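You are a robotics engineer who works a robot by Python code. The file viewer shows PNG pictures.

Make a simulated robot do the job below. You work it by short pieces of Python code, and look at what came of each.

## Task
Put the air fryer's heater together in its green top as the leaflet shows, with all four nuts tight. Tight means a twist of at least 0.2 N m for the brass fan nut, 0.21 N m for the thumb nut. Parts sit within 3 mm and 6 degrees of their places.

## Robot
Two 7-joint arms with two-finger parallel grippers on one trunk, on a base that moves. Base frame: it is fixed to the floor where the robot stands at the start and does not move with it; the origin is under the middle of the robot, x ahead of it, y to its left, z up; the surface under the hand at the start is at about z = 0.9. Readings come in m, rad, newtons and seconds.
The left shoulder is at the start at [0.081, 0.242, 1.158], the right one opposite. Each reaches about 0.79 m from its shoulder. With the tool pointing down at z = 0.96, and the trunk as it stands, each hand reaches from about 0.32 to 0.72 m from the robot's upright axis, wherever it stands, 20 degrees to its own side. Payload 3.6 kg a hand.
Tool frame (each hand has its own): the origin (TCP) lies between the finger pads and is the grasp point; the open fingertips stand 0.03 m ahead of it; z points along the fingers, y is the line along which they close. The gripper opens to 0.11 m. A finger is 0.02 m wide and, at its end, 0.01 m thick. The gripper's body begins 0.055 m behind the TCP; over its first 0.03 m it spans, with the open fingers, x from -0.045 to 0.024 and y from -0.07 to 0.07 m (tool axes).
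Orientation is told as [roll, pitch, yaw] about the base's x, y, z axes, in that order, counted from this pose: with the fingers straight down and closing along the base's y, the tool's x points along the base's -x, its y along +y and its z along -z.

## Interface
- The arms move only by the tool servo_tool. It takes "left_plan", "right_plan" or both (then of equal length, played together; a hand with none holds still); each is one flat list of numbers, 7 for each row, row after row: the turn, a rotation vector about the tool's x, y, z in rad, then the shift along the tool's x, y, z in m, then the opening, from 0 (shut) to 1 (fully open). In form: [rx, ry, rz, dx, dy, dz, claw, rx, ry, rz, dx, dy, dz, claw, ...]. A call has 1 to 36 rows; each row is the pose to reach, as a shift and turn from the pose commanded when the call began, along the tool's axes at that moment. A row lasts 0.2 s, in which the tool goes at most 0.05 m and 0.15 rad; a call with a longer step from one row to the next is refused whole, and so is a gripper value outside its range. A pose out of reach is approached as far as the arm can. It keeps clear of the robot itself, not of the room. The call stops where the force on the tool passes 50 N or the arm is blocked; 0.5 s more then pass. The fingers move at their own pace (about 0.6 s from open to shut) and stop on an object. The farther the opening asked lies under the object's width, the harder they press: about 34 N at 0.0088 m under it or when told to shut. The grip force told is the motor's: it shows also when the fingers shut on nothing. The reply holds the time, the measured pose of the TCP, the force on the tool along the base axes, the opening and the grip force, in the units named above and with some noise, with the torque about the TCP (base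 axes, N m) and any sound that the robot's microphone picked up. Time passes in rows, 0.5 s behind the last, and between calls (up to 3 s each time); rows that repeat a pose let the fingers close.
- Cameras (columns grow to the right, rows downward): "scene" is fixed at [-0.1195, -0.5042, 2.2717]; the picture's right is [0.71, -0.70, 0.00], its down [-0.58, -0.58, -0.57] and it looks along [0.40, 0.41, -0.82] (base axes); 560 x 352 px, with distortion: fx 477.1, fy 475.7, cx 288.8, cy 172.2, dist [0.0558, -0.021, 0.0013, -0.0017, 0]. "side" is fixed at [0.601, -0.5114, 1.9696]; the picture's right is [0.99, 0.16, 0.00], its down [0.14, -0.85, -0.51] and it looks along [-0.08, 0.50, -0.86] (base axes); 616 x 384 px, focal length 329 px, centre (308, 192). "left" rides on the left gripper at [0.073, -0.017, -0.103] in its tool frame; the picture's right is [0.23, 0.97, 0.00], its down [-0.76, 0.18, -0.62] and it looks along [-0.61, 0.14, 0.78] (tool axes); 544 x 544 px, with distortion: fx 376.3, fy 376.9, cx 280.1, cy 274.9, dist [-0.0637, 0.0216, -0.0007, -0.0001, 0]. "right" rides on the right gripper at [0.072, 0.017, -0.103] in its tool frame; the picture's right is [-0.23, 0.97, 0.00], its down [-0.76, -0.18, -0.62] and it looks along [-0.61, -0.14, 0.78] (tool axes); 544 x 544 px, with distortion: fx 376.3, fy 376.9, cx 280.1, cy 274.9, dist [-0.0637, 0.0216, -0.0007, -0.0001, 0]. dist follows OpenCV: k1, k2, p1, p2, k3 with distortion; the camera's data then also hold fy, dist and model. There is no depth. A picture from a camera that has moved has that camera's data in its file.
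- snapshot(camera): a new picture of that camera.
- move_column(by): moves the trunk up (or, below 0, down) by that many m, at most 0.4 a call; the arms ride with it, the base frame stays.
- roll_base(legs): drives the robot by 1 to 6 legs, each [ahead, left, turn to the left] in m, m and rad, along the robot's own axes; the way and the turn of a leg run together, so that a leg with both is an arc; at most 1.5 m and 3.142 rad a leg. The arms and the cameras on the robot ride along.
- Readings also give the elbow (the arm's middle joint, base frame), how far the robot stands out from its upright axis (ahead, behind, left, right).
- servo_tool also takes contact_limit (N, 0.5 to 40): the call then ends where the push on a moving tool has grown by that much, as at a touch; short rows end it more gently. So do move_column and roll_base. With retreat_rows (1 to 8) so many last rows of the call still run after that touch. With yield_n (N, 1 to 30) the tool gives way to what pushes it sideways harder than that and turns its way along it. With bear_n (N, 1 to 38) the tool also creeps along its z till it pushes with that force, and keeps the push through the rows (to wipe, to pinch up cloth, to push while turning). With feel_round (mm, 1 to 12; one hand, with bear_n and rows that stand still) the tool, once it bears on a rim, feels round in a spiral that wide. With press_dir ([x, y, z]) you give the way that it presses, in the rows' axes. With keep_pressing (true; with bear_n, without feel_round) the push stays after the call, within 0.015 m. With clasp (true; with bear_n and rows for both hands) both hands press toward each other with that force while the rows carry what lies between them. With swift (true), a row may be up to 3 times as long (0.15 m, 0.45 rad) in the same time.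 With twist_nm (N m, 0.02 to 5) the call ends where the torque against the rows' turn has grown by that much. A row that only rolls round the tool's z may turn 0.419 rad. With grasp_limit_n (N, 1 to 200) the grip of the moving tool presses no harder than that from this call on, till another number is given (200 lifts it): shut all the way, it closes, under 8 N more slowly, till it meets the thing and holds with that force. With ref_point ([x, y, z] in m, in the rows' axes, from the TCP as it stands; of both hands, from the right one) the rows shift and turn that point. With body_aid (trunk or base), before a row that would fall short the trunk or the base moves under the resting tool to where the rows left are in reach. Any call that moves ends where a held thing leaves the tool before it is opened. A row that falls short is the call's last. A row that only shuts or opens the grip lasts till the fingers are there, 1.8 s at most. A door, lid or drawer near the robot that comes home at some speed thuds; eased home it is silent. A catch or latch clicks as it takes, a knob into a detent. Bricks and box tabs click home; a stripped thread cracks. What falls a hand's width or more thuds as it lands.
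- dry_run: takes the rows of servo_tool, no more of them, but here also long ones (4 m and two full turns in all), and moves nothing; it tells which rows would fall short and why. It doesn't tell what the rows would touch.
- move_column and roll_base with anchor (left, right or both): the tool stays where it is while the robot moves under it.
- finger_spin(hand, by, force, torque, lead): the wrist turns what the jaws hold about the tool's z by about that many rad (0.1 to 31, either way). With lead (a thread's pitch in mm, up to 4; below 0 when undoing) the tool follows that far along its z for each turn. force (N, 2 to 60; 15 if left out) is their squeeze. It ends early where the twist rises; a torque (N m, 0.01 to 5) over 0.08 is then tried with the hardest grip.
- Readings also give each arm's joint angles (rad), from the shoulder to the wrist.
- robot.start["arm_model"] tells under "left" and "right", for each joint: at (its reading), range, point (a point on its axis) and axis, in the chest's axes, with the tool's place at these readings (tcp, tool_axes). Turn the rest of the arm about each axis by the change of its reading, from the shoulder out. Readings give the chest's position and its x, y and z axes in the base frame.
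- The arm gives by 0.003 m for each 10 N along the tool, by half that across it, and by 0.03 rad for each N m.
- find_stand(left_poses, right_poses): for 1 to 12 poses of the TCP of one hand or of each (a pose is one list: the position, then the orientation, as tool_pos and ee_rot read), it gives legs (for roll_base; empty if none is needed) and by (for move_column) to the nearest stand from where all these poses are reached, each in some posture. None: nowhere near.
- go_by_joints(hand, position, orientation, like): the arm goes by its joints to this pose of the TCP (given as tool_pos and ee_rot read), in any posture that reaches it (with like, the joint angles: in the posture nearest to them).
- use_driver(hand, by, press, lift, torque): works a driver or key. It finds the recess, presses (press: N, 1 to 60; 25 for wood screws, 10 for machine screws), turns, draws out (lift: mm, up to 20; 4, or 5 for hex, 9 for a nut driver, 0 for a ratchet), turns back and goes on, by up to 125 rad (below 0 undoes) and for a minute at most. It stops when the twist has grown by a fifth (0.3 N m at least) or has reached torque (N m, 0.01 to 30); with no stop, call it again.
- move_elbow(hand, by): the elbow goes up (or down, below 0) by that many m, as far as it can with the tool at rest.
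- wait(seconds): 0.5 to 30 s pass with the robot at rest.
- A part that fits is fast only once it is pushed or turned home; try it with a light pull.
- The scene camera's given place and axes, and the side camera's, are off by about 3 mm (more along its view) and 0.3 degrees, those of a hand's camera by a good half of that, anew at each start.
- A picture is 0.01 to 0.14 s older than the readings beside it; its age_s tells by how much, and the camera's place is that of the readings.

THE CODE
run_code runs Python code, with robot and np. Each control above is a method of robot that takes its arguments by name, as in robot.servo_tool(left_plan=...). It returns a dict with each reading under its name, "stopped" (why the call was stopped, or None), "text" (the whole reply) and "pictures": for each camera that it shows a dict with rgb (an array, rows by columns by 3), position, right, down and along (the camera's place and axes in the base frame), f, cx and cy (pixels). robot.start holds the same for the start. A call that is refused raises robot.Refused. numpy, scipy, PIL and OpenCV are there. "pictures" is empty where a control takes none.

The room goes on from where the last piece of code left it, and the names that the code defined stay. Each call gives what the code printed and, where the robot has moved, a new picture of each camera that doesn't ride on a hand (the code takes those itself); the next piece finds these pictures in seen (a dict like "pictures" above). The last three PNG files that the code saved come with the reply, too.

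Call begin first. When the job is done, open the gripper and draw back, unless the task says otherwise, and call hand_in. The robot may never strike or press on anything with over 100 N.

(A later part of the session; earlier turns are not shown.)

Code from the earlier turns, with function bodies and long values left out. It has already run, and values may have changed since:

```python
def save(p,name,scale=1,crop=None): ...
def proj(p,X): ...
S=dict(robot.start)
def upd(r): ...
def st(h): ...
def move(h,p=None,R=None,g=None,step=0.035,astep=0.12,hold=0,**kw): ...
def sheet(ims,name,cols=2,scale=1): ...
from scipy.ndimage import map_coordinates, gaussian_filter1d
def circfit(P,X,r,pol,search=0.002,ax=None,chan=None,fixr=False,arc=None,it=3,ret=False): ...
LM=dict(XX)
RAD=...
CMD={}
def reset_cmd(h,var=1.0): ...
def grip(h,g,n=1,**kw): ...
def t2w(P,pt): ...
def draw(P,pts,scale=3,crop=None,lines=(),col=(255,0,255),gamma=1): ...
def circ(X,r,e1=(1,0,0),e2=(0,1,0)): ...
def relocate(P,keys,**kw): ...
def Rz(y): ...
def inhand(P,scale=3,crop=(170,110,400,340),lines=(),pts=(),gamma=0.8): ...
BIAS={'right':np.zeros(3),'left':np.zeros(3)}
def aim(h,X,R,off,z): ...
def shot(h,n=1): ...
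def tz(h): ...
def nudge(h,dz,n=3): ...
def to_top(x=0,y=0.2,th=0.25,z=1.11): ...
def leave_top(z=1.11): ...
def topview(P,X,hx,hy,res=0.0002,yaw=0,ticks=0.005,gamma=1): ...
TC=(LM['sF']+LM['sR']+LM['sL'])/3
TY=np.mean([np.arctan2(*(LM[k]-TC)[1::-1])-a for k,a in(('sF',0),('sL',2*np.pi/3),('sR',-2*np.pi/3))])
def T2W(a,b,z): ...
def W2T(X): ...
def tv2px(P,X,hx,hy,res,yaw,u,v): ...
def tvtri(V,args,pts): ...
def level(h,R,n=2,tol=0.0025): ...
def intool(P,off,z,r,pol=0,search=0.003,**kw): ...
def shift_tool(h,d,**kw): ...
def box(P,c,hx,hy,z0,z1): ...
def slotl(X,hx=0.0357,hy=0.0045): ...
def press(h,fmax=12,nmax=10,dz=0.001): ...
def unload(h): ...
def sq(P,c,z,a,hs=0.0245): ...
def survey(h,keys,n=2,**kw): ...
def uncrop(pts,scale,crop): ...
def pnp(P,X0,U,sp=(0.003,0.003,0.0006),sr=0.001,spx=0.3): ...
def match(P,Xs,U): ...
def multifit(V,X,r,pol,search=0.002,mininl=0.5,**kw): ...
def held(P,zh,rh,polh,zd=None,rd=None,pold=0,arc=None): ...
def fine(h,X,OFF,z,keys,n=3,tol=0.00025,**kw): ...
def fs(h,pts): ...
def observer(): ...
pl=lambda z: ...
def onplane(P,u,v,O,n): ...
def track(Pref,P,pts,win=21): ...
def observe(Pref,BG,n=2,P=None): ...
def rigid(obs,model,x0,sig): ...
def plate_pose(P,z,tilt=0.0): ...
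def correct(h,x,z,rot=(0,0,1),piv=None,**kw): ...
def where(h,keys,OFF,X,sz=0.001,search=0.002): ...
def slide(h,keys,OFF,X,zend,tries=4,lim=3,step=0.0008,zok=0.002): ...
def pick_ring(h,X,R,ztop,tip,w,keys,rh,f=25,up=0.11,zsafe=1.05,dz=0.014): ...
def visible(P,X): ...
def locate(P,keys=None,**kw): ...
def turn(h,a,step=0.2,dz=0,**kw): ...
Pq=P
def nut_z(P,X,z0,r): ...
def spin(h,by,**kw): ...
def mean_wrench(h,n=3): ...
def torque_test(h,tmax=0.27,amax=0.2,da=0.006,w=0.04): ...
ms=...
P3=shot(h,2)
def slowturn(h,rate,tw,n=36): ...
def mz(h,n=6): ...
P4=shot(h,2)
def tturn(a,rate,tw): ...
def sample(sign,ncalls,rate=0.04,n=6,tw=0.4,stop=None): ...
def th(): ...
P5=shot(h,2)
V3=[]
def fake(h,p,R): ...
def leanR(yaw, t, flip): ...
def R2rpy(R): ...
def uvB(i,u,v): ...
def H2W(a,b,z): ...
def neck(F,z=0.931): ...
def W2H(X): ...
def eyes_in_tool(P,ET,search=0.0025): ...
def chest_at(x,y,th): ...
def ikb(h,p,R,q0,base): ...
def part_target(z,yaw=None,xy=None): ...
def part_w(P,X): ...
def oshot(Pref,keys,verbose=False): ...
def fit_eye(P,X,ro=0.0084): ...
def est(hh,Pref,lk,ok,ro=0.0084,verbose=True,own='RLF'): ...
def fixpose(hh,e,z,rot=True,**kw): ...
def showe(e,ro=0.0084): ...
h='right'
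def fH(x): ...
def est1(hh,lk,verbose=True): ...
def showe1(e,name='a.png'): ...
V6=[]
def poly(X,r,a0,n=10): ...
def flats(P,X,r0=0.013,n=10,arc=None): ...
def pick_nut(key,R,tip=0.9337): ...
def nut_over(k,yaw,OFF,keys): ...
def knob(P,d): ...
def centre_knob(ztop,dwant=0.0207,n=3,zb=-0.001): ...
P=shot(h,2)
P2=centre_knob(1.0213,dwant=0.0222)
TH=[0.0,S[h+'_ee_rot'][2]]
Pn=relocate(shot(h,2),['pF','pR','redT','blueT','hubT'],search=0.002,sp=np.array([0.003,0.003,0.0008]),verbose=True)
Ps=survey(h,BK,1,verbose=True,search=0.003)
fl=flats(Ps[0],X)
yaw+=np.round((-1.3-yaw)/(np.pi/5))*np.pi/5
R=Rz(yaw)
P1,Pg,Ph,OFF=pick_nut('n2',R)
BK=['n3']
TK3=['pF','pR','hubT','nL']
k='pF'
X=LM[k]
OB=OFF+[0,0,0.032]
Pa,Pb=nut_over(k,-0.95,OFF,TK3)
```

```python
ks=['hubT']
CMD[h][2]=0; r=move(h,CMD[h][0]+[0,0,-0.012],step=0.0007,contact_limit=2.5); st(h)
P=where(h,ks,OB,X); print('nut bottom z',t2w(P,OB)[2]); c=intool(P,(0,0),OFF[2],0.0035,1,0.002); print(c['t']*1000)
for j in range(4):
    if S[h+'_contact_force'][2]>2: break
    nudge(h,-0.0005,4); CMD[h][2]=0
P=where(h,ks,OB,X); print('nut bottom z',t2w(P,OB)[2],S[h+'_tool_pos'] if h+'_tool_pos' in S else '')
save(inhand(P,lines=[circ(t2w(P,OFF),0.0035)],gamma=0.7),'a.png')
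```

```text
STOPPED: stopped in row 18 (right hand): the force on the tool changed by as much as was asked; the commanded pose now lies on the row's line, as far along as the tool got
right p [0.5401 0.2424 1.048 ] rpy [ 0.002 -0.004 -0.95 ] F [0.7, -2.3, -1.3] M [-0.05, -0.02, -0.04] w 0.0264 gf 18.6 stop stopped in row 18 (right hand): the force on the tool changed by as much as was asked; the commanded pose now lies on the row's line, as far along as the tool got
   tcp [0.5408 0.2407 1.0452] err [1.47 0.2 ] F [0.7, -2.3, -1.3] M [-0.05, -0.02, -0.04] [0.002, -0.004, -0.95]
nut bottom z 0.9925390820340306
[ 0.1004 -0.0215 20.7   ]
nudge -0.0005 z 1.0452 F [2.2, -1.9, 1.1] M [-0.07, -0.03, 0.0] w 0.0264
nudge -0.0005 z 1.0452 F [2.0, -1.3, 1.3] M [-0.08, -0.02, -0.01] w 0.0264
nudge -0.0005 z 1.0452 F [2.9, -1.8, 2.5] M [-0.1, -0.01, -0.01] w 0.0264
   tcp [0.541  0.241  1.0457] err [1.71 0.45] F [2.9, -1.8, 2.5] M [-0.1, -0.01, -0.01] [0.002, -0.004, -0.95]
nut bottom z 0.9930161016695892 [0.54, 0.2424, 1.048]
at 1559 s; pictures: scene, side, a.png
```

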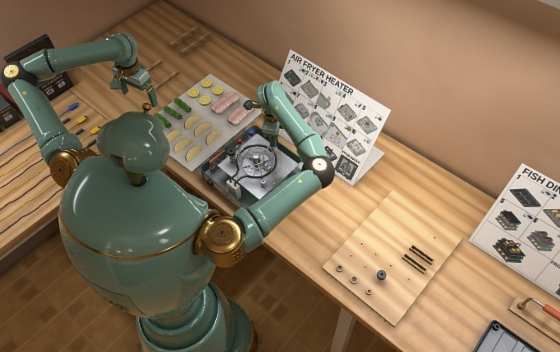

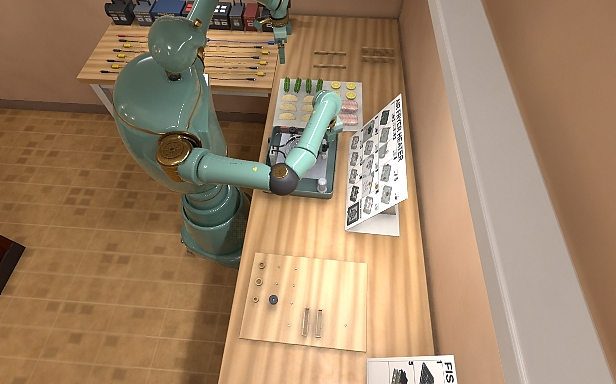

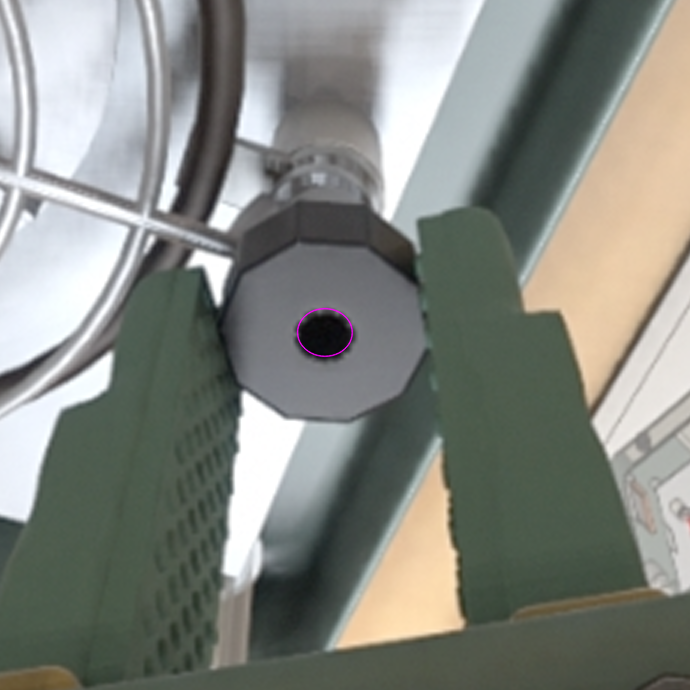

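```python
def start_thread(n=2,a=np.pi/2):
    F=np.array(S[h+'_contact_force']); move(h,CMD[h][0]+[F[0]*0.00012,F[1]*0.00012,0],hold=2); st(h)
    P=shot(h); t=intool(P,(0,0),OFF[2],0.0035,1,0.002)['t']; tot=0
    for j in range(n):
        r=turn(h,a,bear_n=3,twist_nm=0.12,ref_point=[float(t[0]),float(t[1]),0.0]); st(h); tot+=a
        if r['stopped']: break
    print(S[h+'_joint angles']); unload(h)
    for j in range(5):
        nudge(h,0.0005,3); CMD[h][2]=0
        if S[h+'_contact_force'][2]<-3: print('holds'); break
    unload(h); return tot
tot=start_thread(2)
```

```text
right p [0.54   0.2424 1.048 ] rpy [ 0.006 -0.004 -0.951] F [2.5, -1.5, 3.2] M [-0.07, 0.04, -0.03] w 0.0264 gf 18.1 stop None
right p [0.5401 0.2425 1.0477] rpy [ 0.004 -0.005 -2.524] F [0.6, -3.3, 3.4] M [0.0, -0.02, -0.01] w 0.0264 gf 18.8 stop None
right p [0.5399 0.2426 1.0475] rpy [0.003 0.002 2.19 ] F [0.4, -3.2, 4.1] M [-0.06, -0.08, 0.0] w 0.0264 gf 18.4 stop None
[1.492, 0.396, -1.103, 1.522, -2.801, 2.513, 1.29]
unloaded [-0.3, -2.7, 0.8] 1.0467
nudge 0.0005 z 1.0467 F [-1.9, -2.1, -1.7] M [0.05, -0.02, 0.0] w 0.0264
nudge 0.0005 z 1.0467 F [-1.9, -1.0, -2.4] M [0.08, -0.01, -0.04] w 0.0264
nudge 0.0005 z 1.0467 F [-2.9, -2.1, -2.4] M [0.04, -0.03, -0.01] w 0.0264
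nudge 0.0005 z 1.0467 F [-1.1, -2.6, -2.9] M [0.01, -0.05, 0.02] w 0.0264
nudge 0.0005 z 1.0467 F [-0.5, -3.1, -6.0] M [0.01, -0.09, -0.02] w 0.0264
holds
unloaded [0.0, -2.7, 1.0] 1.0467
at 1576 s; pictures: scene, side
```

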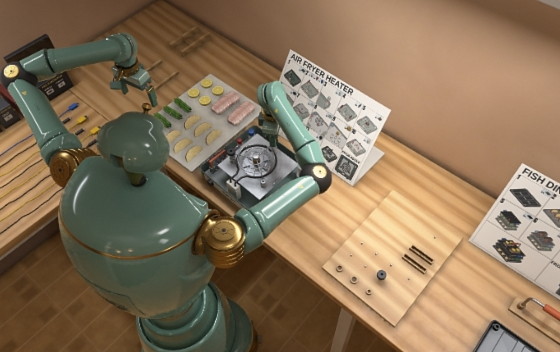

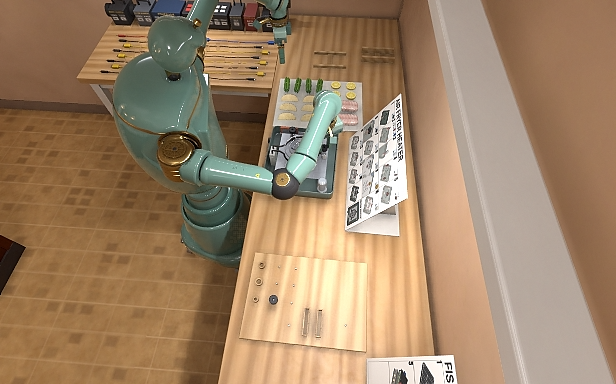

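```python
grip(h,0.036/0.11,2); reset_cmd(h)
r=turn(h,-6*np.pi/5,step=0.3); reset_cmd(h); level(h,Rz(S[h+'_ee_rot'][2])); print(S[h+'_joint angles'],S['right_elbow'])
P=centre_knob(1.0250,dwant=0.0210,zb=-0.0013)
r=spin(h,25,force=15,lead=1.0,torque=0.3); print(S[h+'_joint angles'])
P=shot(h,2); zr=np.mean([P['read'][0][2],P['camtool'][2]])-0.0013; print(zr,knob(P,zr-1.0215))
save(draw(P,[],2,(0,0,544,400),gamma=0.8),'a.png')
```

```text
rpy [-0.002, -0.001, -0.326]
[1.918, 0.454, -1.749, 1.52, -1.948, 1.813, -2.044] [0.4455, -0.0293, 1.2521]
knob [-1.05 -0.53 21.36] d read 21.16 d size 21.56 0.79 yaw err -0.022 [-0.002, -0.001, -0.326]
knob [-0.11  0.02 20.26] d read 20.02 d size 20.51 0.81 yaw err -0.023 [-0.002, -0.001, -0.326]
spin: None ['left_mean force: [0.07, -0.13, -0.01]', 'right_mean force: [-0.09, 0.7, -0.82]', 'fingers rolled: 20.769', 'strokes: 7']
right p [0.5399 0.2418 1.0425] rpy [0.004 0.006 0.895] F [0.8, 0.4, -0.3] M [0.02, -0.01, 0.04] w 0.0422 gf 0.1 stop None
[1.721, 0.461, -1.47, 1.517, -2.262, 2.073, 2.899]
1.041923845144989 (array([-0.0004, -0.0005,  0.0204]), 0.02171063849524578, (0.5826806238408575, 0.013232045232864479, 0.7857142857142857), -0.002212776014315576)
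at 1645 s; pictures: scene, side, a.png
```

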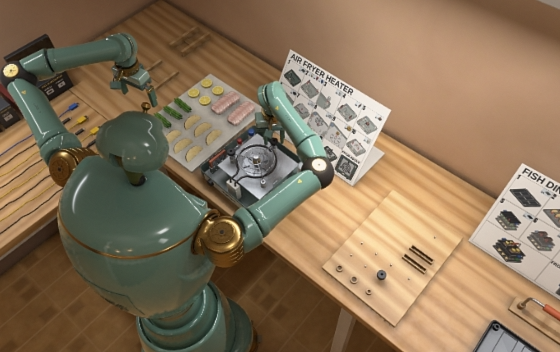

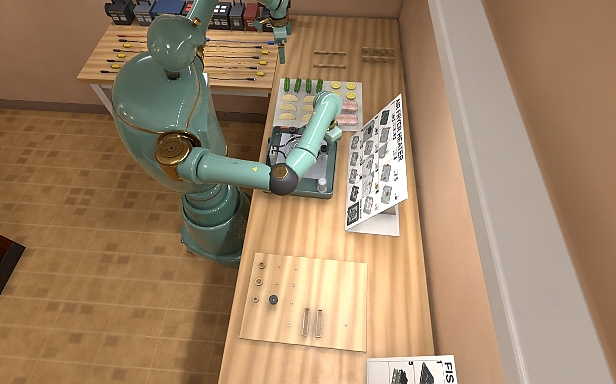

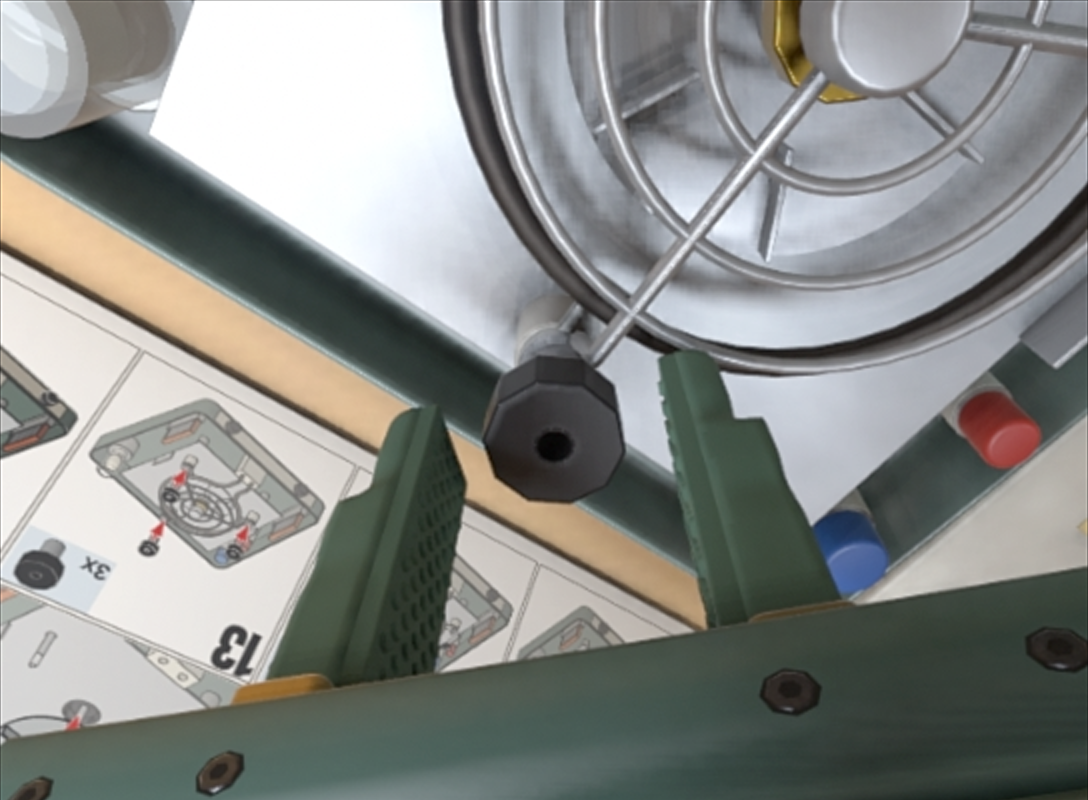

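```python
def finish_nut(back,zb):
    move(h,CMD[h][0]+[0,0,0.001]); r=turn(h,-back*np.pi/5,step=0.3); reset_cmd(h); level(h,Rz(S[h+'_ee_rot'][2])); print(S[h+'_joint angles'])
    P=centre_knob(1.0215,dwant=0.0212,zb=zb)
    grip(h,0,1,grasp_limit_n=12); grip(h,0,3,grasp_limit_n=200); st(h); reset_cmd(h)
    TH[0]=0.0; TH[1]=S[h+'_ee_rot'][2]
    o=sample(1,13,rate=0.25,n=6,tw=0.25,stop=lambda m: np.mean(m[-2:])>0.155); st(h); return o
o1=finish_nut(9,-0.0013)
o2=sample(1,5,rate=0.04,n=6,tw=0.4); st(h)
```

```text
rpy [-0.001, -0.003, 0.269]
[2.04, 0.428, -1.937, 1.527, -1.747, 1.637, -2.594]
knob [-1.21  0.28 22.25] d read 22.17 d size 22.34 0.77 yaw err 0.001 [-0.002, -0.003, 0.269]
knob [-0.76  0.02 21.86] d read 21.85 d size 21.87 0.81 yaw err 0.002 [-0.002, -0.003, 0.269]
knob [-0.18 -0.11 21.19] d read 20.9 d size 21.48 0.81 yaw err -0.0 [-0.002, -0.003, 0.269]
right p [0.5409 0.2419 1.0427] rpy [-0.002  0.005  0.268] F [-1.7, -0.3, -0.1] M [0.01, 0.01, 0.0] w 0.0265 gf 33.7 stop None
[(0.291, 0.07, 1.5, ''), (0.598, 0.09, 1.5, ''), (0.893, 0.08, 1.5, ''), (1.189, 0.17, 1.5, ''), (1.496, 0.14, 1.5, '')]
right p [0.5387 0.2415 1.042 ] rpy [-0.002 -0.004 -1.228] F [-3.7, -2.9, 0.5] M [0.08, -0.05, 0.14] w 0.0264 gf 33.3 stop None
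[(1.539, 0.12, 1.2, ''), (1.589, 0.13, 1.4, ''), (1.639, 0.1, 1.5, ''), (1.683, 0.13, 1.2, ''), (1.728, 0.2, 1.3, '')]
right p [0.5387 0.2416 1.0421] rpy [-0.005 -0.001 -1.46 ] F [-3.6, -2.8, -0.4] M [-0.02, -0.07, 0.2] w 0.0264 gf 33.6 stop None
at 1670 s; pictures: scene, side
```

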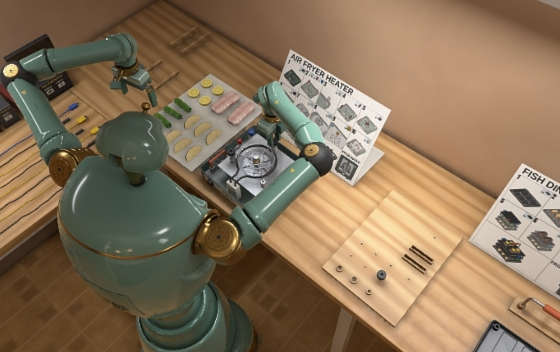

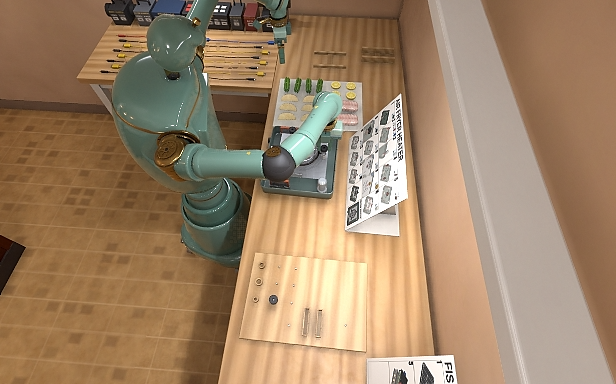

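```python
def tighten(goal=0.32,nmax=7):
    for j in range(nmax):
        o=sample(1,3,rate=0.04,n=6,tw=0.45); m=np.mean([x[1] for x in o[-2:]])
        if o[-1][3] or m>=goal: break
        if m<goal-0.06:
            o=sample(1,1,rate=0.15,n=6,tw=0.3)
        if S[h+'_joint angles'][6]>2.6: print('wrist end'); break
    st(h); return m
m=tighten()
```

```text
[(1.786, 0.07, 1.6, ''), (1.827, 0.18, 1.3, ''), (1.876, 0.12, 1.5, '')]
[(2.057, 0.13, 1.5, '')]
[(2.105, 0.15, 1.4, ''), (2.151, 0.09, 1.5, ''), (2.204, 0.16, 1.4, '')]
[(2.377, 0.13, 1.4, '')]
[(2.428, 0.17, 1.4, ''), (2.479, 0.12, 1.6, ''), (2.523, 0.26, 1.2, '')]
[(2.705, 0.23, 1.5, '')]
[(2.75, 0.18, 1.2, ''), (2.801, 0.22, 1.5, ''), (2.844, 0.18, 1.2, '')]
[(3.026, 0.28, 1.5, '')]
[(3.077, 0.23, 1.5, ''), (3.122, 0.2, 1.4, ''), (3.161, 0.41, 2.1, '')]
[(3.21, 0.41, 1.5, ''), (3.261, 0.48, 1.5, ''), (3.302, 0.48, 1.2, '')]
right p [0.5412 0.2416 1.0427] rpy [ 0.002 -0.004 -3.034] F [-1.0, -1.1, 0.0] M [0.0, 0.02, 0.48] w 0.0267 gf 34.3 stop None
at 1702 s; pictures: scene, side
```

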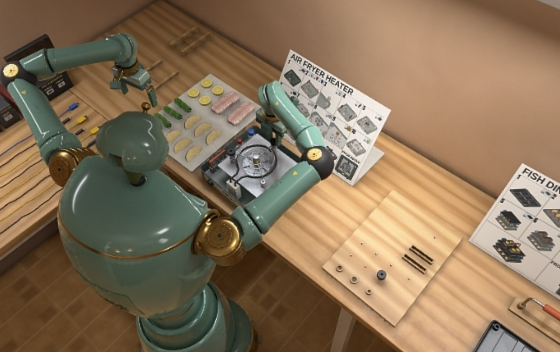

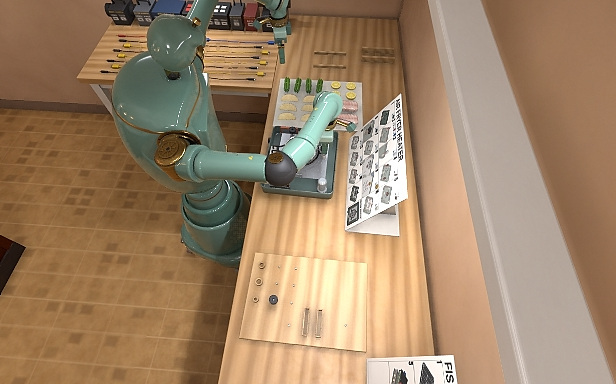

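```python
for j in range(3):
    upd(robot.wait(seconds=1.5)); print(S['time_s'],S[h+'_moment'],S[h+'_ee_rot'],S[h+'_grip_width'])
Pk=shot(h,2); print(knob(Pk,0.021))
grip(h,0.04/0.11,2); reset_cmd(h); Pk2=shot(h,2); print(knob(Pk2,0.021),S[h+'_ee_rot'])
sheet([inhand(Q,gamma=0.7) for Q in(Pk,Pk2)],'a.png',scale=0.7)
ims=[]
for nm,Q in(('Pq',Pq),('P3',P3),('P4',P4),('P5',P5)):
    c=circfit(Q,[0.4542,0.2373,0.997],0.0037,1,0.002)
    print(nm,np.round(Q['tool'][0],4),R2rpy(Q['tool'][1]),Q['w'],None if c is None else flats(Q,c['X'],0.0128,12))
    ims.append(inhand(Q,scale=2))
sheet(ims,'b.png',cols=4,scale=0.8)
```

```text
1703.3 [0.04, 0.03, 0.45] [0.003, -0.005, -3.039] 0.0267
1704.8 [-0.01, 0.05, 0.43] [0.003, -0.005, -3.039] 0.0267
1706.3 [0.01, 0.04, 0.37] [0.003, -0.005, -3.041] 0.0267
(array([-0.0022, -0.0002,  0.021 ]), 0.02216131879985668, (0.1385019390877961, 0.013245945439829439, 0.826530612244898), 0.2774575634734666)
(array([-0.0019,  0.0006,  0.021 ]), 0.02159673173756356, (0.13709300750021525, 0.013305966993516096, 0.9278350515463918), 0.2617236360972153) [0.002, -0.005, -3.057]
Pq [0.4553 0.2373 1.0223] [-0.0005  0.0056  1.7632] 0.0257 (0.21348582845287792, 0.013687983090639906, 0.7040816326530612)
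P3 [0.4546 0.2378 1.0177] [-0.0108  0.0045 -3.0811] 0.0254 (0.2037071102230437, 0.013052803629453817, 0.6530612244897959)
P4 [0.4544 0.2384 1.017 ] [-0.0086  0.0029  2.7357] 0.0254 (0.26498959752044166, 0.0130421090050605, 0.711340206185567)
P5 [0.4539 0.2379 1.0175] [ 0.008  -0.0052 -0.295 ] 0.0254 (0.2471855830670257, 0.011781471352922462, 0.6494845360824743)
at 1707 s; pictures: scene, side, a.png, b.png
```

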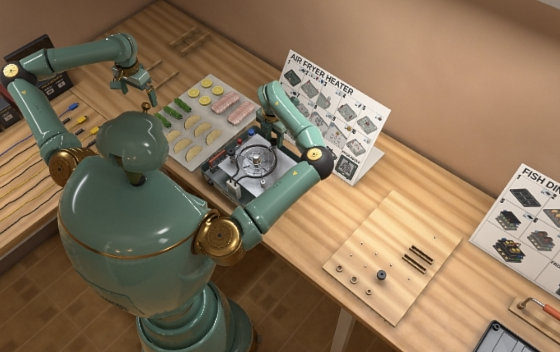

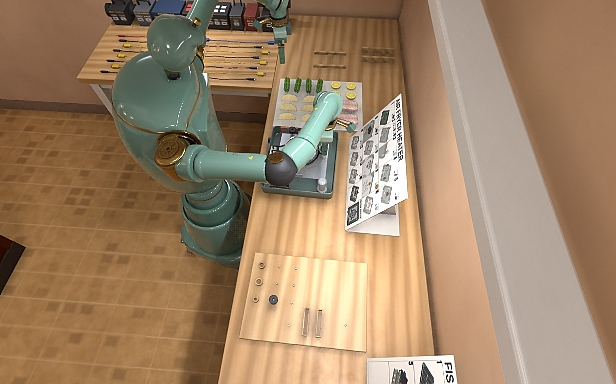

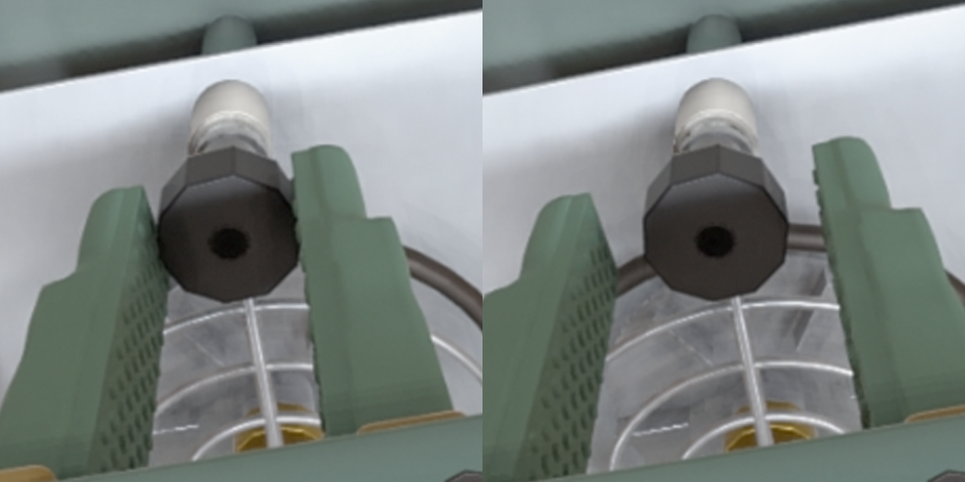

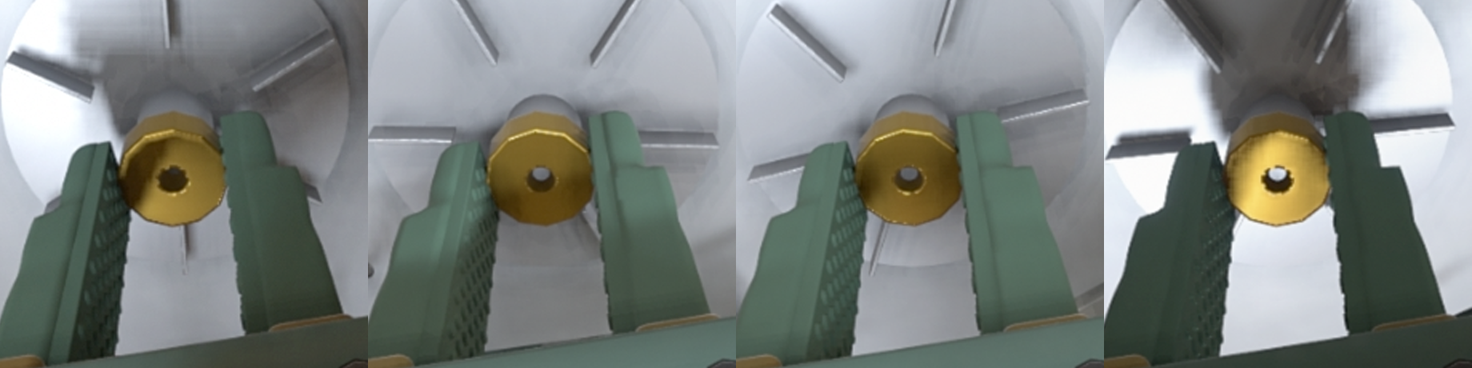

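```python
def ngon(P,X,n,r0):
    X=np.array(X,float); img=P['rgb'].astype(float); img=img[...,0]-img[...,2]
    th=np.linspace(0,2*np.pi,240,endpoint=False); rr=np.arange(r0-0.002,r0+0.002,0.00005)
    pts=X+rr[None,:,None]*np.stack([np.cos(th),np.sin(th),0*th],1)[:,None,:]; uv=proj(P,pts.reshape(-1,3))
    v=map_coordinates(img,[uv[:,1],uv[:,0]],order=3,mode='nearest').reshape(len(th),-1); g=-gaussian_filter1d(v,4,axis=1,order=1); g[:,:6]=0; g[:,-6:]=0
    r=rr[g.argmax(1)]; r=r-gaussian_filter1d(r,12,mode='wrap'); r=np.clip(r,-0.0004,0.0004); z=(r*np.exp(-1j*n*th)).mean()
    return round(float((-np.angle(z)/n+np.pi/n)%(2*np.pi/n)),3),round(abs(z)*1e6)
for nm,Q in [('Pq',Pq),('P3',P3),('P4',P4),('P5',P5)]+[('V3',q) for q in V3]:
    c=circfit(Q,[0.4542,0.2373,0.9975],0.0037,1,0.002); y=R2rpy(Q['tool'][1])[2]
    print(nm,'fingers',round((y+np.pi/2)%(np.pi/6),3),'yaw',round(y,3),'nut',ngon(Q,c['X'],12,0.013),'time',Q.get('time_s'))
print(ms)
```

```text
Pq fingers 0.192 yaw 1.763 nut (0.219, 80) time None
P3 fingers 0.061 yaw -3.081 nut (0.2, 64) time None
P4 fingers 0.118 yaw 2.736 nut (0.269, 59) time None
P5 fingers 0.229 yaw -0.295 nut (0.218, 51) time None
V3 fingers 0.071 yaw -1.5 nut (0.257, 74) time None
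V3 fingers 0.374 yaw -1.197 nut (0.252, 73) time None
V3 fingers 0.019 yaw -0.504 nut (0.257, 81) time None
V3 fingers 0.1 yaw 0.1 nut (0.25, 73) time None
V3 fingers 0.421 yaw -2.197 nut (0.257, 78) time None
[0.02, -0.02, 0.04, 0.0]
at 1707 s; pictures: none, as the robot has not moved
```

```python
import linecache
print(sample.__code__.co_filename,spin.__code__.co_filename,tturn.__code__.co_filename,leanR.__code__.co_filename)
import re
fn=sample.__code__.co_filename; m=re.search(r'(\d+)(?!.*\d)',fn); n0=int(m.group(1))
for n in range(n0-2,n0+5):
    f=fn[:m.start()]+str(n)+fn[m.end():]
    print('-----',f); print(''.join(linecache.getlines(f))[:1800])
```

```text
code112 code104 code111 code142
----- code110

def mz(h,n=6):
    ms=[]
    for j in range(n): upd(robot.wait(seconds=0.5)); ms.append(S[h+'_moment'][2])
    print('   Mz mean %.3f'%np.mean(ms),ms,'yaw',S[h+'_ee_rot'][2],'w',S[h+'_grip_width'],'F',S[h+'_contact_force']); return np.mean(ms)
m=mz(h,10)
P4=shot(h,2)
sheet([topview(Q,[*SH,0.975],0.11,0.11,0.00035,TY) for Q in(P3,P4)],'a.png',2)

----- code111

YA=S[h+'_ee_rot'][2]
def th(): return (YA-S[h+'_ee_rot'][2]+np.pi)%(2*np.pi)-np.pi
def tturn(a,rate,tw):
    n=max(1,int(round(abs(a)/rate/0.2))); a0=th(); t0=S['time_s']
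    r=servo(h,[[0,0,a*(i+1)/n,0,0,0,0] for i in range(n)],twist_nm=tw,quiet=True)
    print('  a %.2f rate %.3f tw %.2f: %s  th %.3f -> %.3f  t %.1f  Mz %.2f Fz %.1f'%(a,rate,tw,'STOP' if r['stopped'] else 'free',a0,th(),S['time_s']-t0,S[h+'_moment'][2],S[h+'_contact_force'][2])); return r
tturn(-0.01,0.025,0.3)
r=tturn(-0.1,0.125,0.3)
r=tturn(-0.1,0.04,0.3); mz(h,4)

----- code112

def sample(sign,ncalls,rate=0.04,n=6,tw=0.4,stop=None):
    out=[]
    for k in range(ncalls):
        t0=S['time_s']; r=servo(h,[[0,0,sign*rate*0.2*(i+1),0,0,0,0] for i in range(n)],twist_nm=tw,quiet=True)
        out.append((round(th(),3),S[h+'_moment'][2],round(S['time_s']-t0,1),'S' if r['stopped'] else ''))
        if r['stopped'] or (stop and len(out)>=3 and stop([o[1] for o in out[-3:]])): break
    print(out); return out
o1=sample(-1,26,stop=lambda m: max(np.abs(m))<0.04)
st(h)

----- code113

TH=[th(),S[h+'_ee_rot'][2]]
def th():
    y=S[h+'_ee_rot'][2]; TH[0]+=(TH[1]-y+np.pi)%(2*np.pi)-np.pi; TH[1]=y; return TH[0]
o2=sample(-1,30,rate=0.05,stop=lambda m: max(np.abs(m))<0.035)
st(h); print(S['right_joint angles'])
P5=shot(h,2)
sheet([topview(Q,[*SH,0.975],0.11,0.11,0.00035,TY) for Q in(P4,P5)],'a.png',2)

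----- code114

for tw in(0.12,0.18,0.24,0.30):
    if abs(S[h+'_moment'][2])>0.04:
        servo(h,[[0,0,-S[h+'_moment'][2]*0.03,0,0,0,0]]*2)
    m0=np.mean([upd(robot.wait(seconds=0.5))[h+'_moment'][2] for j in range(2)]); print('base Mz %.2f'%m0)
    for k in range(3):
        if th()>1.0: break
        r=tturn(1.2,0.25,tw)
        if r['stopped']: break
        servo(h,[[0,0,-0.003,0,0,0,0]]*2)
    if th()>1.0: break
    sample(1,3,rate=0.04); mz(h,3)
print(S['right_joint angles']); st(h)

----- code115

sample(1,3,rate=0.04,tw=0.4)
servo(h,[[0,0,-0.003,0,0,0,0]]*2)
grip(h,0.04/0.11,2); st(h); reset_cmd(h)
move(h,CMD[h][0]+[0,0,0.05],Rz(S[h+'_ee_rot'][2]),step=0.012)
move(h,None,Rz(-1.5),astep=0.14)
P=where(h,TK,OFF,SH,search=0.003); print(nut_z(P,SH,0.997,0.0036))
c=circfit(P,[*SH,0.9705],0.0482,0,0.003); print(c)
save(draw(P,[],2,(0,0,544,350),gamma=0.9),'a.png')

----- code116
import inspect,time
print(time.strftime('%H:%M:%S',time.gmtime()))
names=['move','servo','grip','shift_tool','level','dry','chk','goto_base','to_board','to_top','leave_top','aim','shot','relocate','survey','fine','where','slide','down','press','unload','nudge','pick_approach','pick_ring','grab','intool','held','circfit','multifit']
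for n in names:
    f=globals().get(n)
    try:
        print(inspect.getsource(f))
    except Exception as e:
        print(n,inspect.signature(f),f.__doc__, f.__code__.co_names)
at 1707 s; pictures: none, as the robot has not moved
```

```python
def blades(P):
    th=np.radians(np.arange(0,360,0.25)); rr=np.linspace(0.027,0.044,18)
    pts=np.array([TC[0],TC[1],0.979])+rr[None,:,None]*np.stack([np.cos(th),np.sin(th),0*th],1)[:,None,:]
    return pts
ims=[topview(Q,[TC[0],TC[1],0.979],0.055,0.055,0.0003,TY,ticks=0.01) for Q in(Pq,P3,P4,P5,V3[0],V6[2])]
sheet(ims,'a.png',cols=3)
```

```text
at 1707 s; pictures: a.png
```

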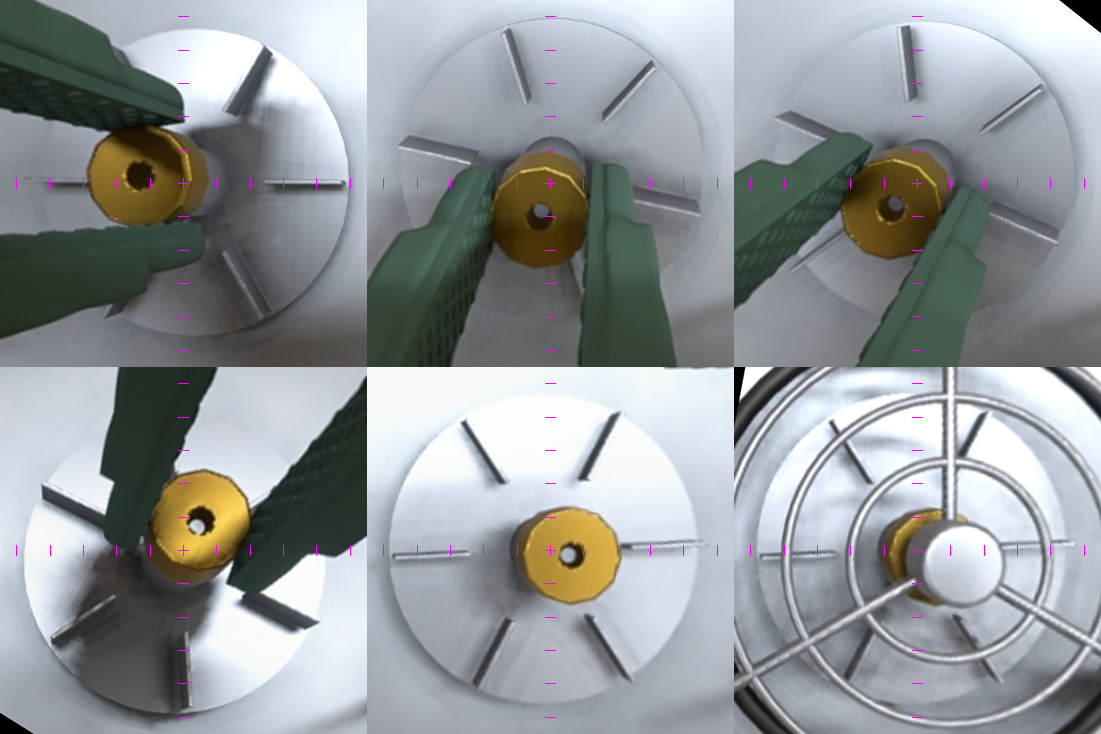

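```python
r=turn(h,1.5,step=0.3); reset_cmd(h); level(h,Rz(S[h+'_ee_rot'][2])); print(S[h+'_joint angles'])
P=centre_knob(1.021,dwant=0.0212,zb=-0.0013)
grip(h,0,1,grasp_limit_n=12); grip(h,0,3,grasp_limit_n=200); st(h); reset_cmd(h)
TH[0]=0.0; TH[1]=S[h+'_ee_rot'][2]
o=sample(-1,6,rate=0.04,n=6,tw=0.45); mz(h,6); print(knob(shot(h,2),0.0212))
o=sample(-1,4,rate=0.04,n=6,tw=0.45); mz(h,6); print(knob(shot(h,2),0.0212))
```

```text
rpy [-0.002, 0.001, 1.73]
[1.794, 0.464, -1.583, 1.517, -2.136, 1.955, 2.122]
knob [-0.46  1.11 21.36] d read 21.15 d size 21.57 1.0 yaw err 0.022 [-0.002, 0.001, 1.732]
knob [-0.19  0.17 22.3 ] d read 22.63 d size 21.96 1.0 yaw err 0.028 [-0.003, 0.002, 1.733]
knob [ 0.83 -0.05 20.55] d read 20.26 d size 20.85 0.99 yaw err 0.026 [-0.003, 0.002, 1.733]
knob [-0.61  0.28 21.23] d read 21.04 d size 21.42 1.0 yaw err 0.025 [-0.003, 0.002, 1.733]
right p [0.5409 0.2423 1.0427] rpy [0.002 0.003 1.73 ] F [-3.0, -0.8, 0.0] M [0.02, -0.02, -0.02] w 0.0266 gf 33.7 stop None
[(-0.042, -0.16, 1.7, ''), (-0.085, -0.23, 1.3, ''), (-0.137, -0.14, 1.4, ''), (-0.188, -0.18, 1.4, ''), (-0.234, -0.15, 1.4, ''), (-0.282, -0.14, 1.6, '')]
   Mz mean -0.015 [-0.06, -0.03, 0.02, 0.0, -0.01, -0.01] yaw 2.015 w 0.0266 F [-2.4, -1.2, 0.0]
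(array([-0.0008, -0.0001,  0.0212]), 0.020925111328703838, (0.42937358839410905, 0.013399657117075177, 0.7628865979381443), 0.015333824662175477)
[(-0.328, -0.14, 1.3, ''), (-0.378, -0.12, 1.4, ''), (-0.426, -0.16, 1.5, ''), (-0.476, -0.13, 1.5, '')]
   Mz mean -0.035 [-0.04, -0.06, -0.04, -0.01, -0.05, -0.01] yaw 2.21 w 0.0266 F [-1.6, -0.3, 0.2]
(array([-0.0009, -0.0001,  0.0212]), 0.02051809378717151, (0.6238145370570951, 0.013443811745194401, 0.6938775510204082), 0.015124666132913411)
at 1735 s; pictures: scene, side
```

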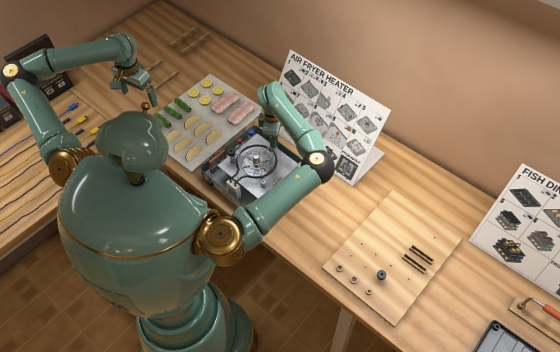

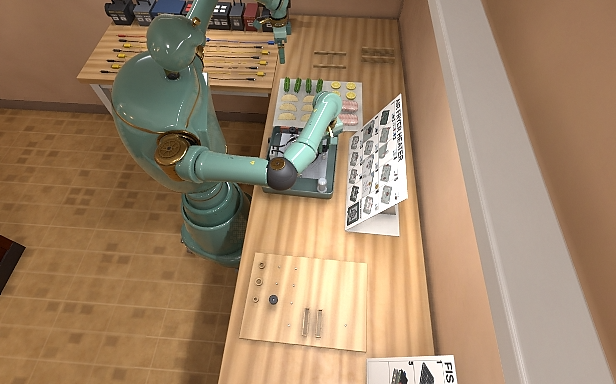

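```python
t=intool(shot(h),(0,0),0.0212,0.0035,1,0.002)['t']
r=turn(h,-3.3,step=0.12,dz=-0.0005,twist_nm=0.4,ref_point=[float(t[0]),float(t[1]),0.0]); st(h); print(S[h+'_joint angles'])
grip(h,0.036/0.11,2); reset_cmd(h); r=turn(h,4*np.pi/5,step=0.3); reset_cmd(h); level(h,Rz(S[h+'_ee_rot'][2]))
P=centre_knob(1.0217,dwant=0.0207,zb=-0.0013)
r=spin(h,-28,force=15,lead=-1.0); print(S[h+'_joint angles'])
P=shot(h,2); print(knob(P,0.0207)); save(draw(P,[],2,(0,0,544,400),gamma=0.8),'a.png')
```

```text
right p [0.5391 0.2419 1.0432] rpy [ 0.002 -0.003 -0.773] F [1.6, -4.0, -0.5] M [-0.01, 0.02, -0.04] w 0.0266 gf 33.9 stop None
[2.007, 0.431, -1.894, 1.524, -1.798, 1.674, -1.553]
rpy [0.0, -0.001, 2.993]
knob [ 0.18  1.89 21.16] d read 20.61 d size 21.7 0.94 yaw err 0.025 [-0.001, -0.002, 2.997]
knob [-0.01 -0.12 20.95] d read 20.5 d size 21.39 0.95 yaw err 0.025 [-0.001, -0.002, 2.997]
spin: None ['left_mean force: [-0.1, 0.14, 0.13]', 'right_mean force: [-0.3, -0.25, 0.27]', 'fingers rolled: -19.199', 'strokes: 7']
right p [0.5411 0.2414 1.0464] rpy [0.005 0.005 0.197] F [-0.3, 0.1, 0.2] M [-0.03, 0.0, -0.01] w 0.0421 gf 0.0 stop None
[2.051, 0.421, -1.953, 1.517, -1.717, 1.625, -2.529]
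(array([-0.0008, -0.0008,  0.0207]), 0.02152543526435871, (0.5223662778695484, 0.013281374977641739, 0.7142857142857143), -0.011676163355082592)
at 1820 s; pictures: scene, side, a.png
```

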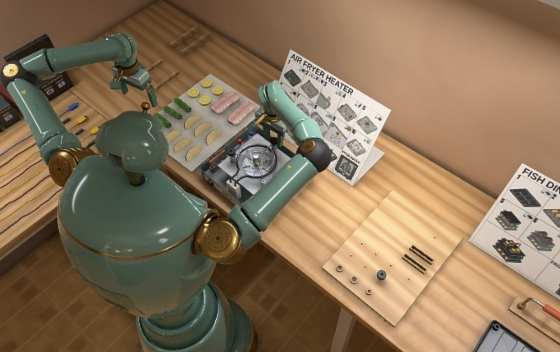

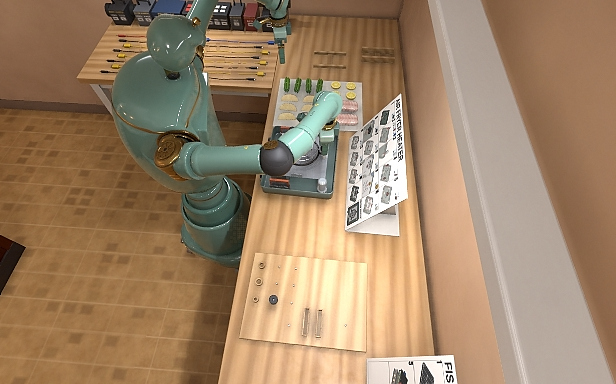

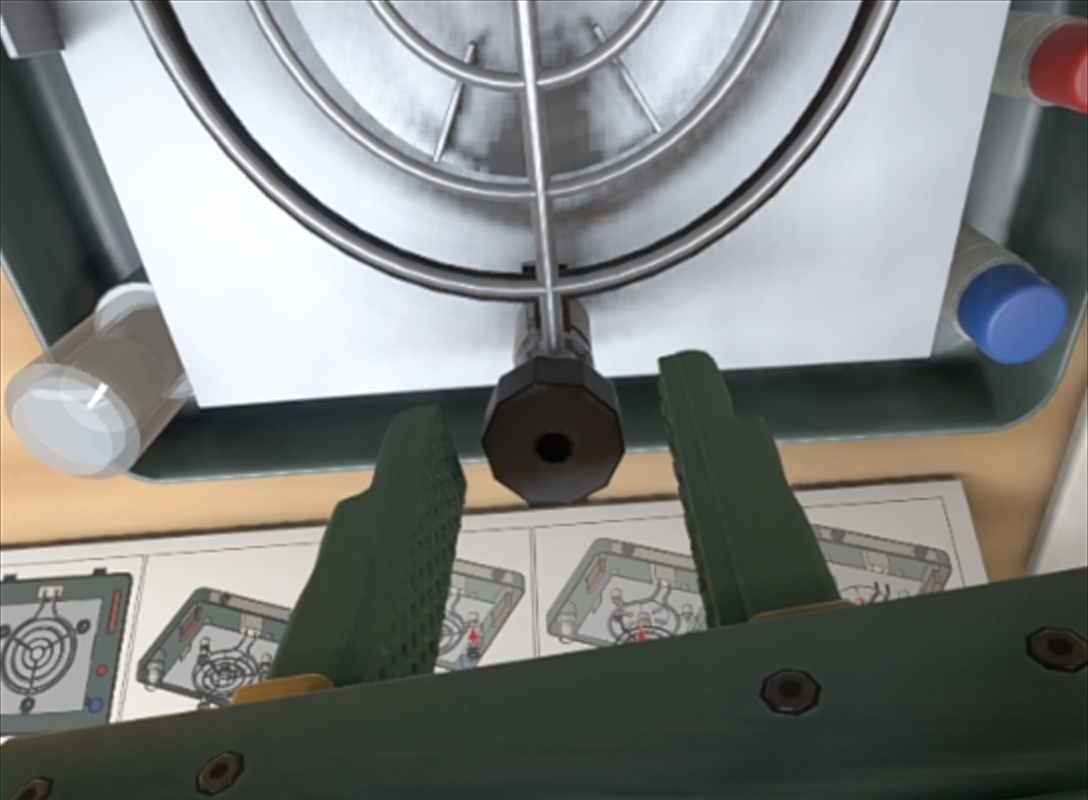

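```python
def undo_last(ztop,zb,back=8,a=5.0):
    r=turn(h,back*np.pi/5,step=0.3); reset_cmd(h); level(h,Rz(S[h+'_ee_rot'][2])); print(S[h+'_joint angles'])
    P=centre_knob(ztop,dwant=0.0207,zb=zb)
    grip(h,0,1,grasp_limit_n=10); grip(h,0,2,grasp_limit_n=20); st(h); reset_cmd(h)
    t=intool(shot(h),(0,0),0.0207,0.0035,1,0.002)['t']
    for j in range(4):
        r=turn(h,-a/4,step=0.15,dz=-a/4/6283*1.4,twist_nm=0.2,ref_point=[float(t[0]),float(t[1]),0.0]); st(h)
    free=True
    for j in range(6):
        nudge(h,0.0007,3); CMD[h][2]=0
        if S[h+'_contact_force'][2]<-4: free=False; unload(h); break
    print('free',free); return free
free=undo_last(1.0245,-0.0013)
```

```text
rpy [0.001, 0.002, 1.452]
[1.833, 0.461, -1.63, 1.513, -2.077, 1.92, 2.416]
knob [-1.54 -0.31 22.38] d read 20.85 d size 23.91 0.7 yaw err -0.011 [0.001, 0.002, 1.452]
knob [ 0.24  0.2  19.91] d read 19.91 d size 23.05 0.66 yaw err -0.008 [0.001, 0.002, 1.452]
right p [0.5408 0.2426 1.0446] rpy [0.003 0.003 1.452] F [-1.5, -0.5, 0.2] M [0.02, -0.03, -0.03] w 0.0267 gf 18.9 stop None
right p [0.5389 0.2415 1.0454] rpy [ 0.008 -0.003  2.701] F [-5.8, -3.7, -0.5] M [-0.12, 0.14, -0.02] w 0.0267 gf 19.5 stop None
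right p [0.5398 0.2402 1.0453] rpy [ 0.001 -0.01  -2.332] F [-5.3, -7.4, -0.2] M [-0.14, 0.2, 0.03] w 0.0267 gf 18.9 stop None
right p [0.5395 0.2418 1.0458] rpy [-0.005 -0.009 -1.084] F [-2.0, -6.7, -0.2] M [-0.11, -0.03, -0.02] w 0.0267 gf 19.1 stop None
right p [0.541  0.2426 1.0469] rpy [-0.004  0.002  0.173] F [-0.3, -2.3, -0.2] M [-0.12, 0.02, -0.02] w 0.0267 gf 19.3 stop None
nudge 0.0007 z 1.0461 F [-0.2, -1.9, 0.0] M [-0.15, 0.02, -0.02] w 0.0267
nudge 0.0007 z 1.0469 F [1.1, -1.6, -0.7] M [-0.08, 0.01, -0.03] w 0.0267
nudge 0.0007 z 1.0471 F [0.1, -2.8, -0.2] M [-0.13, -0.02, 0.01] w 0.0267
nudge 0.0007 z 1.0491 F [0.7, -2.6, -1.5] M [-0.1, 0.01, 0.01] w 0.0267
nudge 0.0007 z 1.0492 F [0.3, -2.5, -0.4] M [-0.11, -0.01, -0.01] w 0.0267
nudge 0.0007 z 1.0489 F [0.5, -1.4, -0.8] M [-0.15, 0.03, 0.0] w 0.0267
free True
at 1843 s; pictures: scene, side
```

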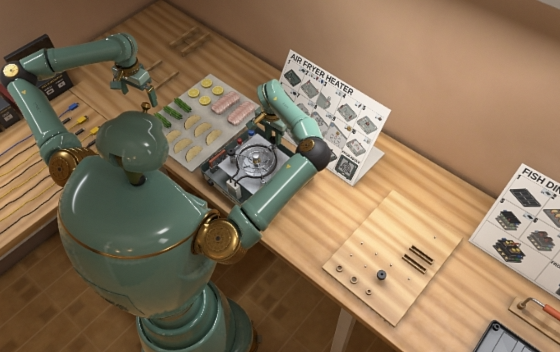

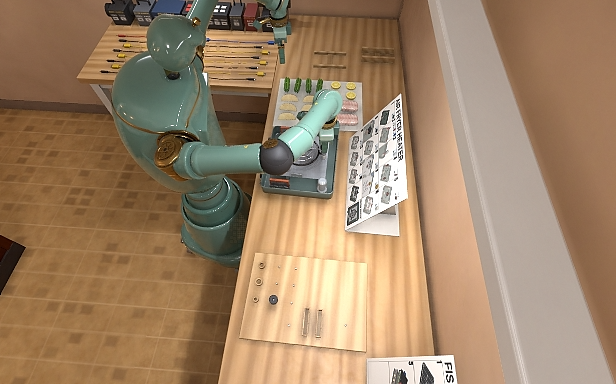

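```python
r=move(h,CMD[h][0]+[0,-0.0003,0.012],step=0.001,contact_limit=4); st(h)
if not r['stopped']:
    move(h,[*CMD[h][0][:2],1.11],step=0.015); move(h,[0.47,0.12,1.12],Rz(-1.2),step=0.025); st(h)
Ph=shot(h,3); t,d2,fl,ye=knob(Ph,0.0207); print(t*1000,d2,fl,ye)
save(inhand(Ph,lines=[circ(t2w(Ph,t),0.0035),circ(t2w(Ph,t+[0,0,0.032]),0.00625)],gamma=0.6),'a.png')
```

```text
right p [0.5402 0.2431 1.0622] rpy [0.001 0.002 0.169] F [0.7, 0.5, -0.5] M [0.01, 0.01, -0.03] w 0.0267 gf 19.0 stop None
right p [0.4688 0.1209 1.1177] rpy [ 0.001  0.    -1.203] F [0.0, -0.1, -0.7] M [-0.01, 0.0, 0.05] w 0.0267 gf 19.0 stop None
[-0.4734 -0.1779 20.7   ] 0.023753303486633223 (0.3925815739486525, 0.013047936065622217, 0.6632653061224489) -0.02478002016546782
at 1850 s; pictures: scene, side, a.png
```

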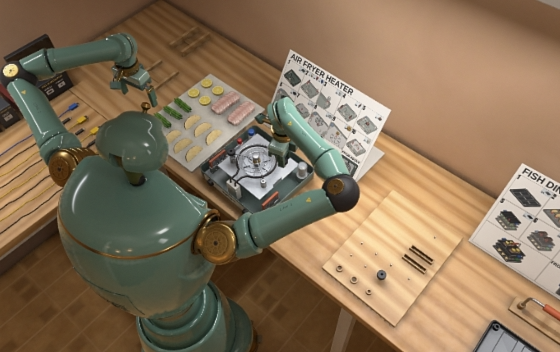

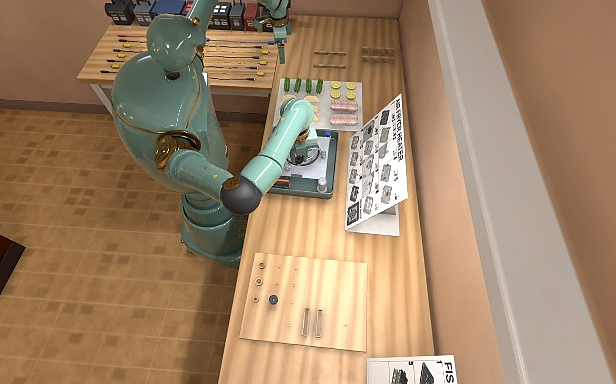

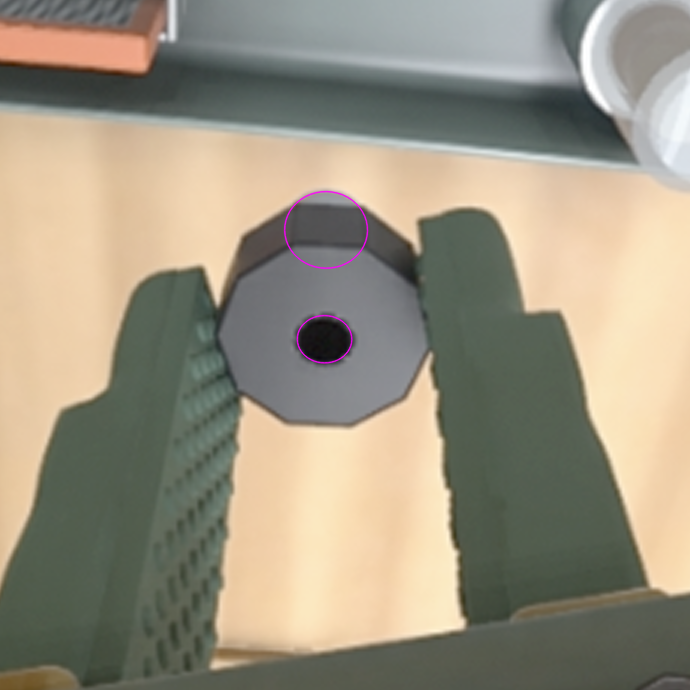

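```python
OFF=intool(Ph,(0,0),0.0202,0.0035,1,0.002)['t']; OB=OFF+[0,0,0.032]; X=LM['n2']; R=Rz(-1.2); print(OFF*1000)
move(h,[0.46,-0.1,1.11],R); BIAS[h]=np.zeros(3); move(h,aim(h,X,R,OB,1.04),R); move(h,aim(h,X,R,OB,1.005),R,step=0.01); level(h,R)
P=shot(h,2)
save(draw(P,[np.r_[LM[k][:2],0.919] for k in('n1','n2')]+[LM['n3']],2,(0,0,544,400)),'a.png')
```

```text
[-0.1898 -0.0953 20.2   ]
rpy [-0.004, 0.001, -1.202]
at 1856 s; pictures: scene, side, a.png
```

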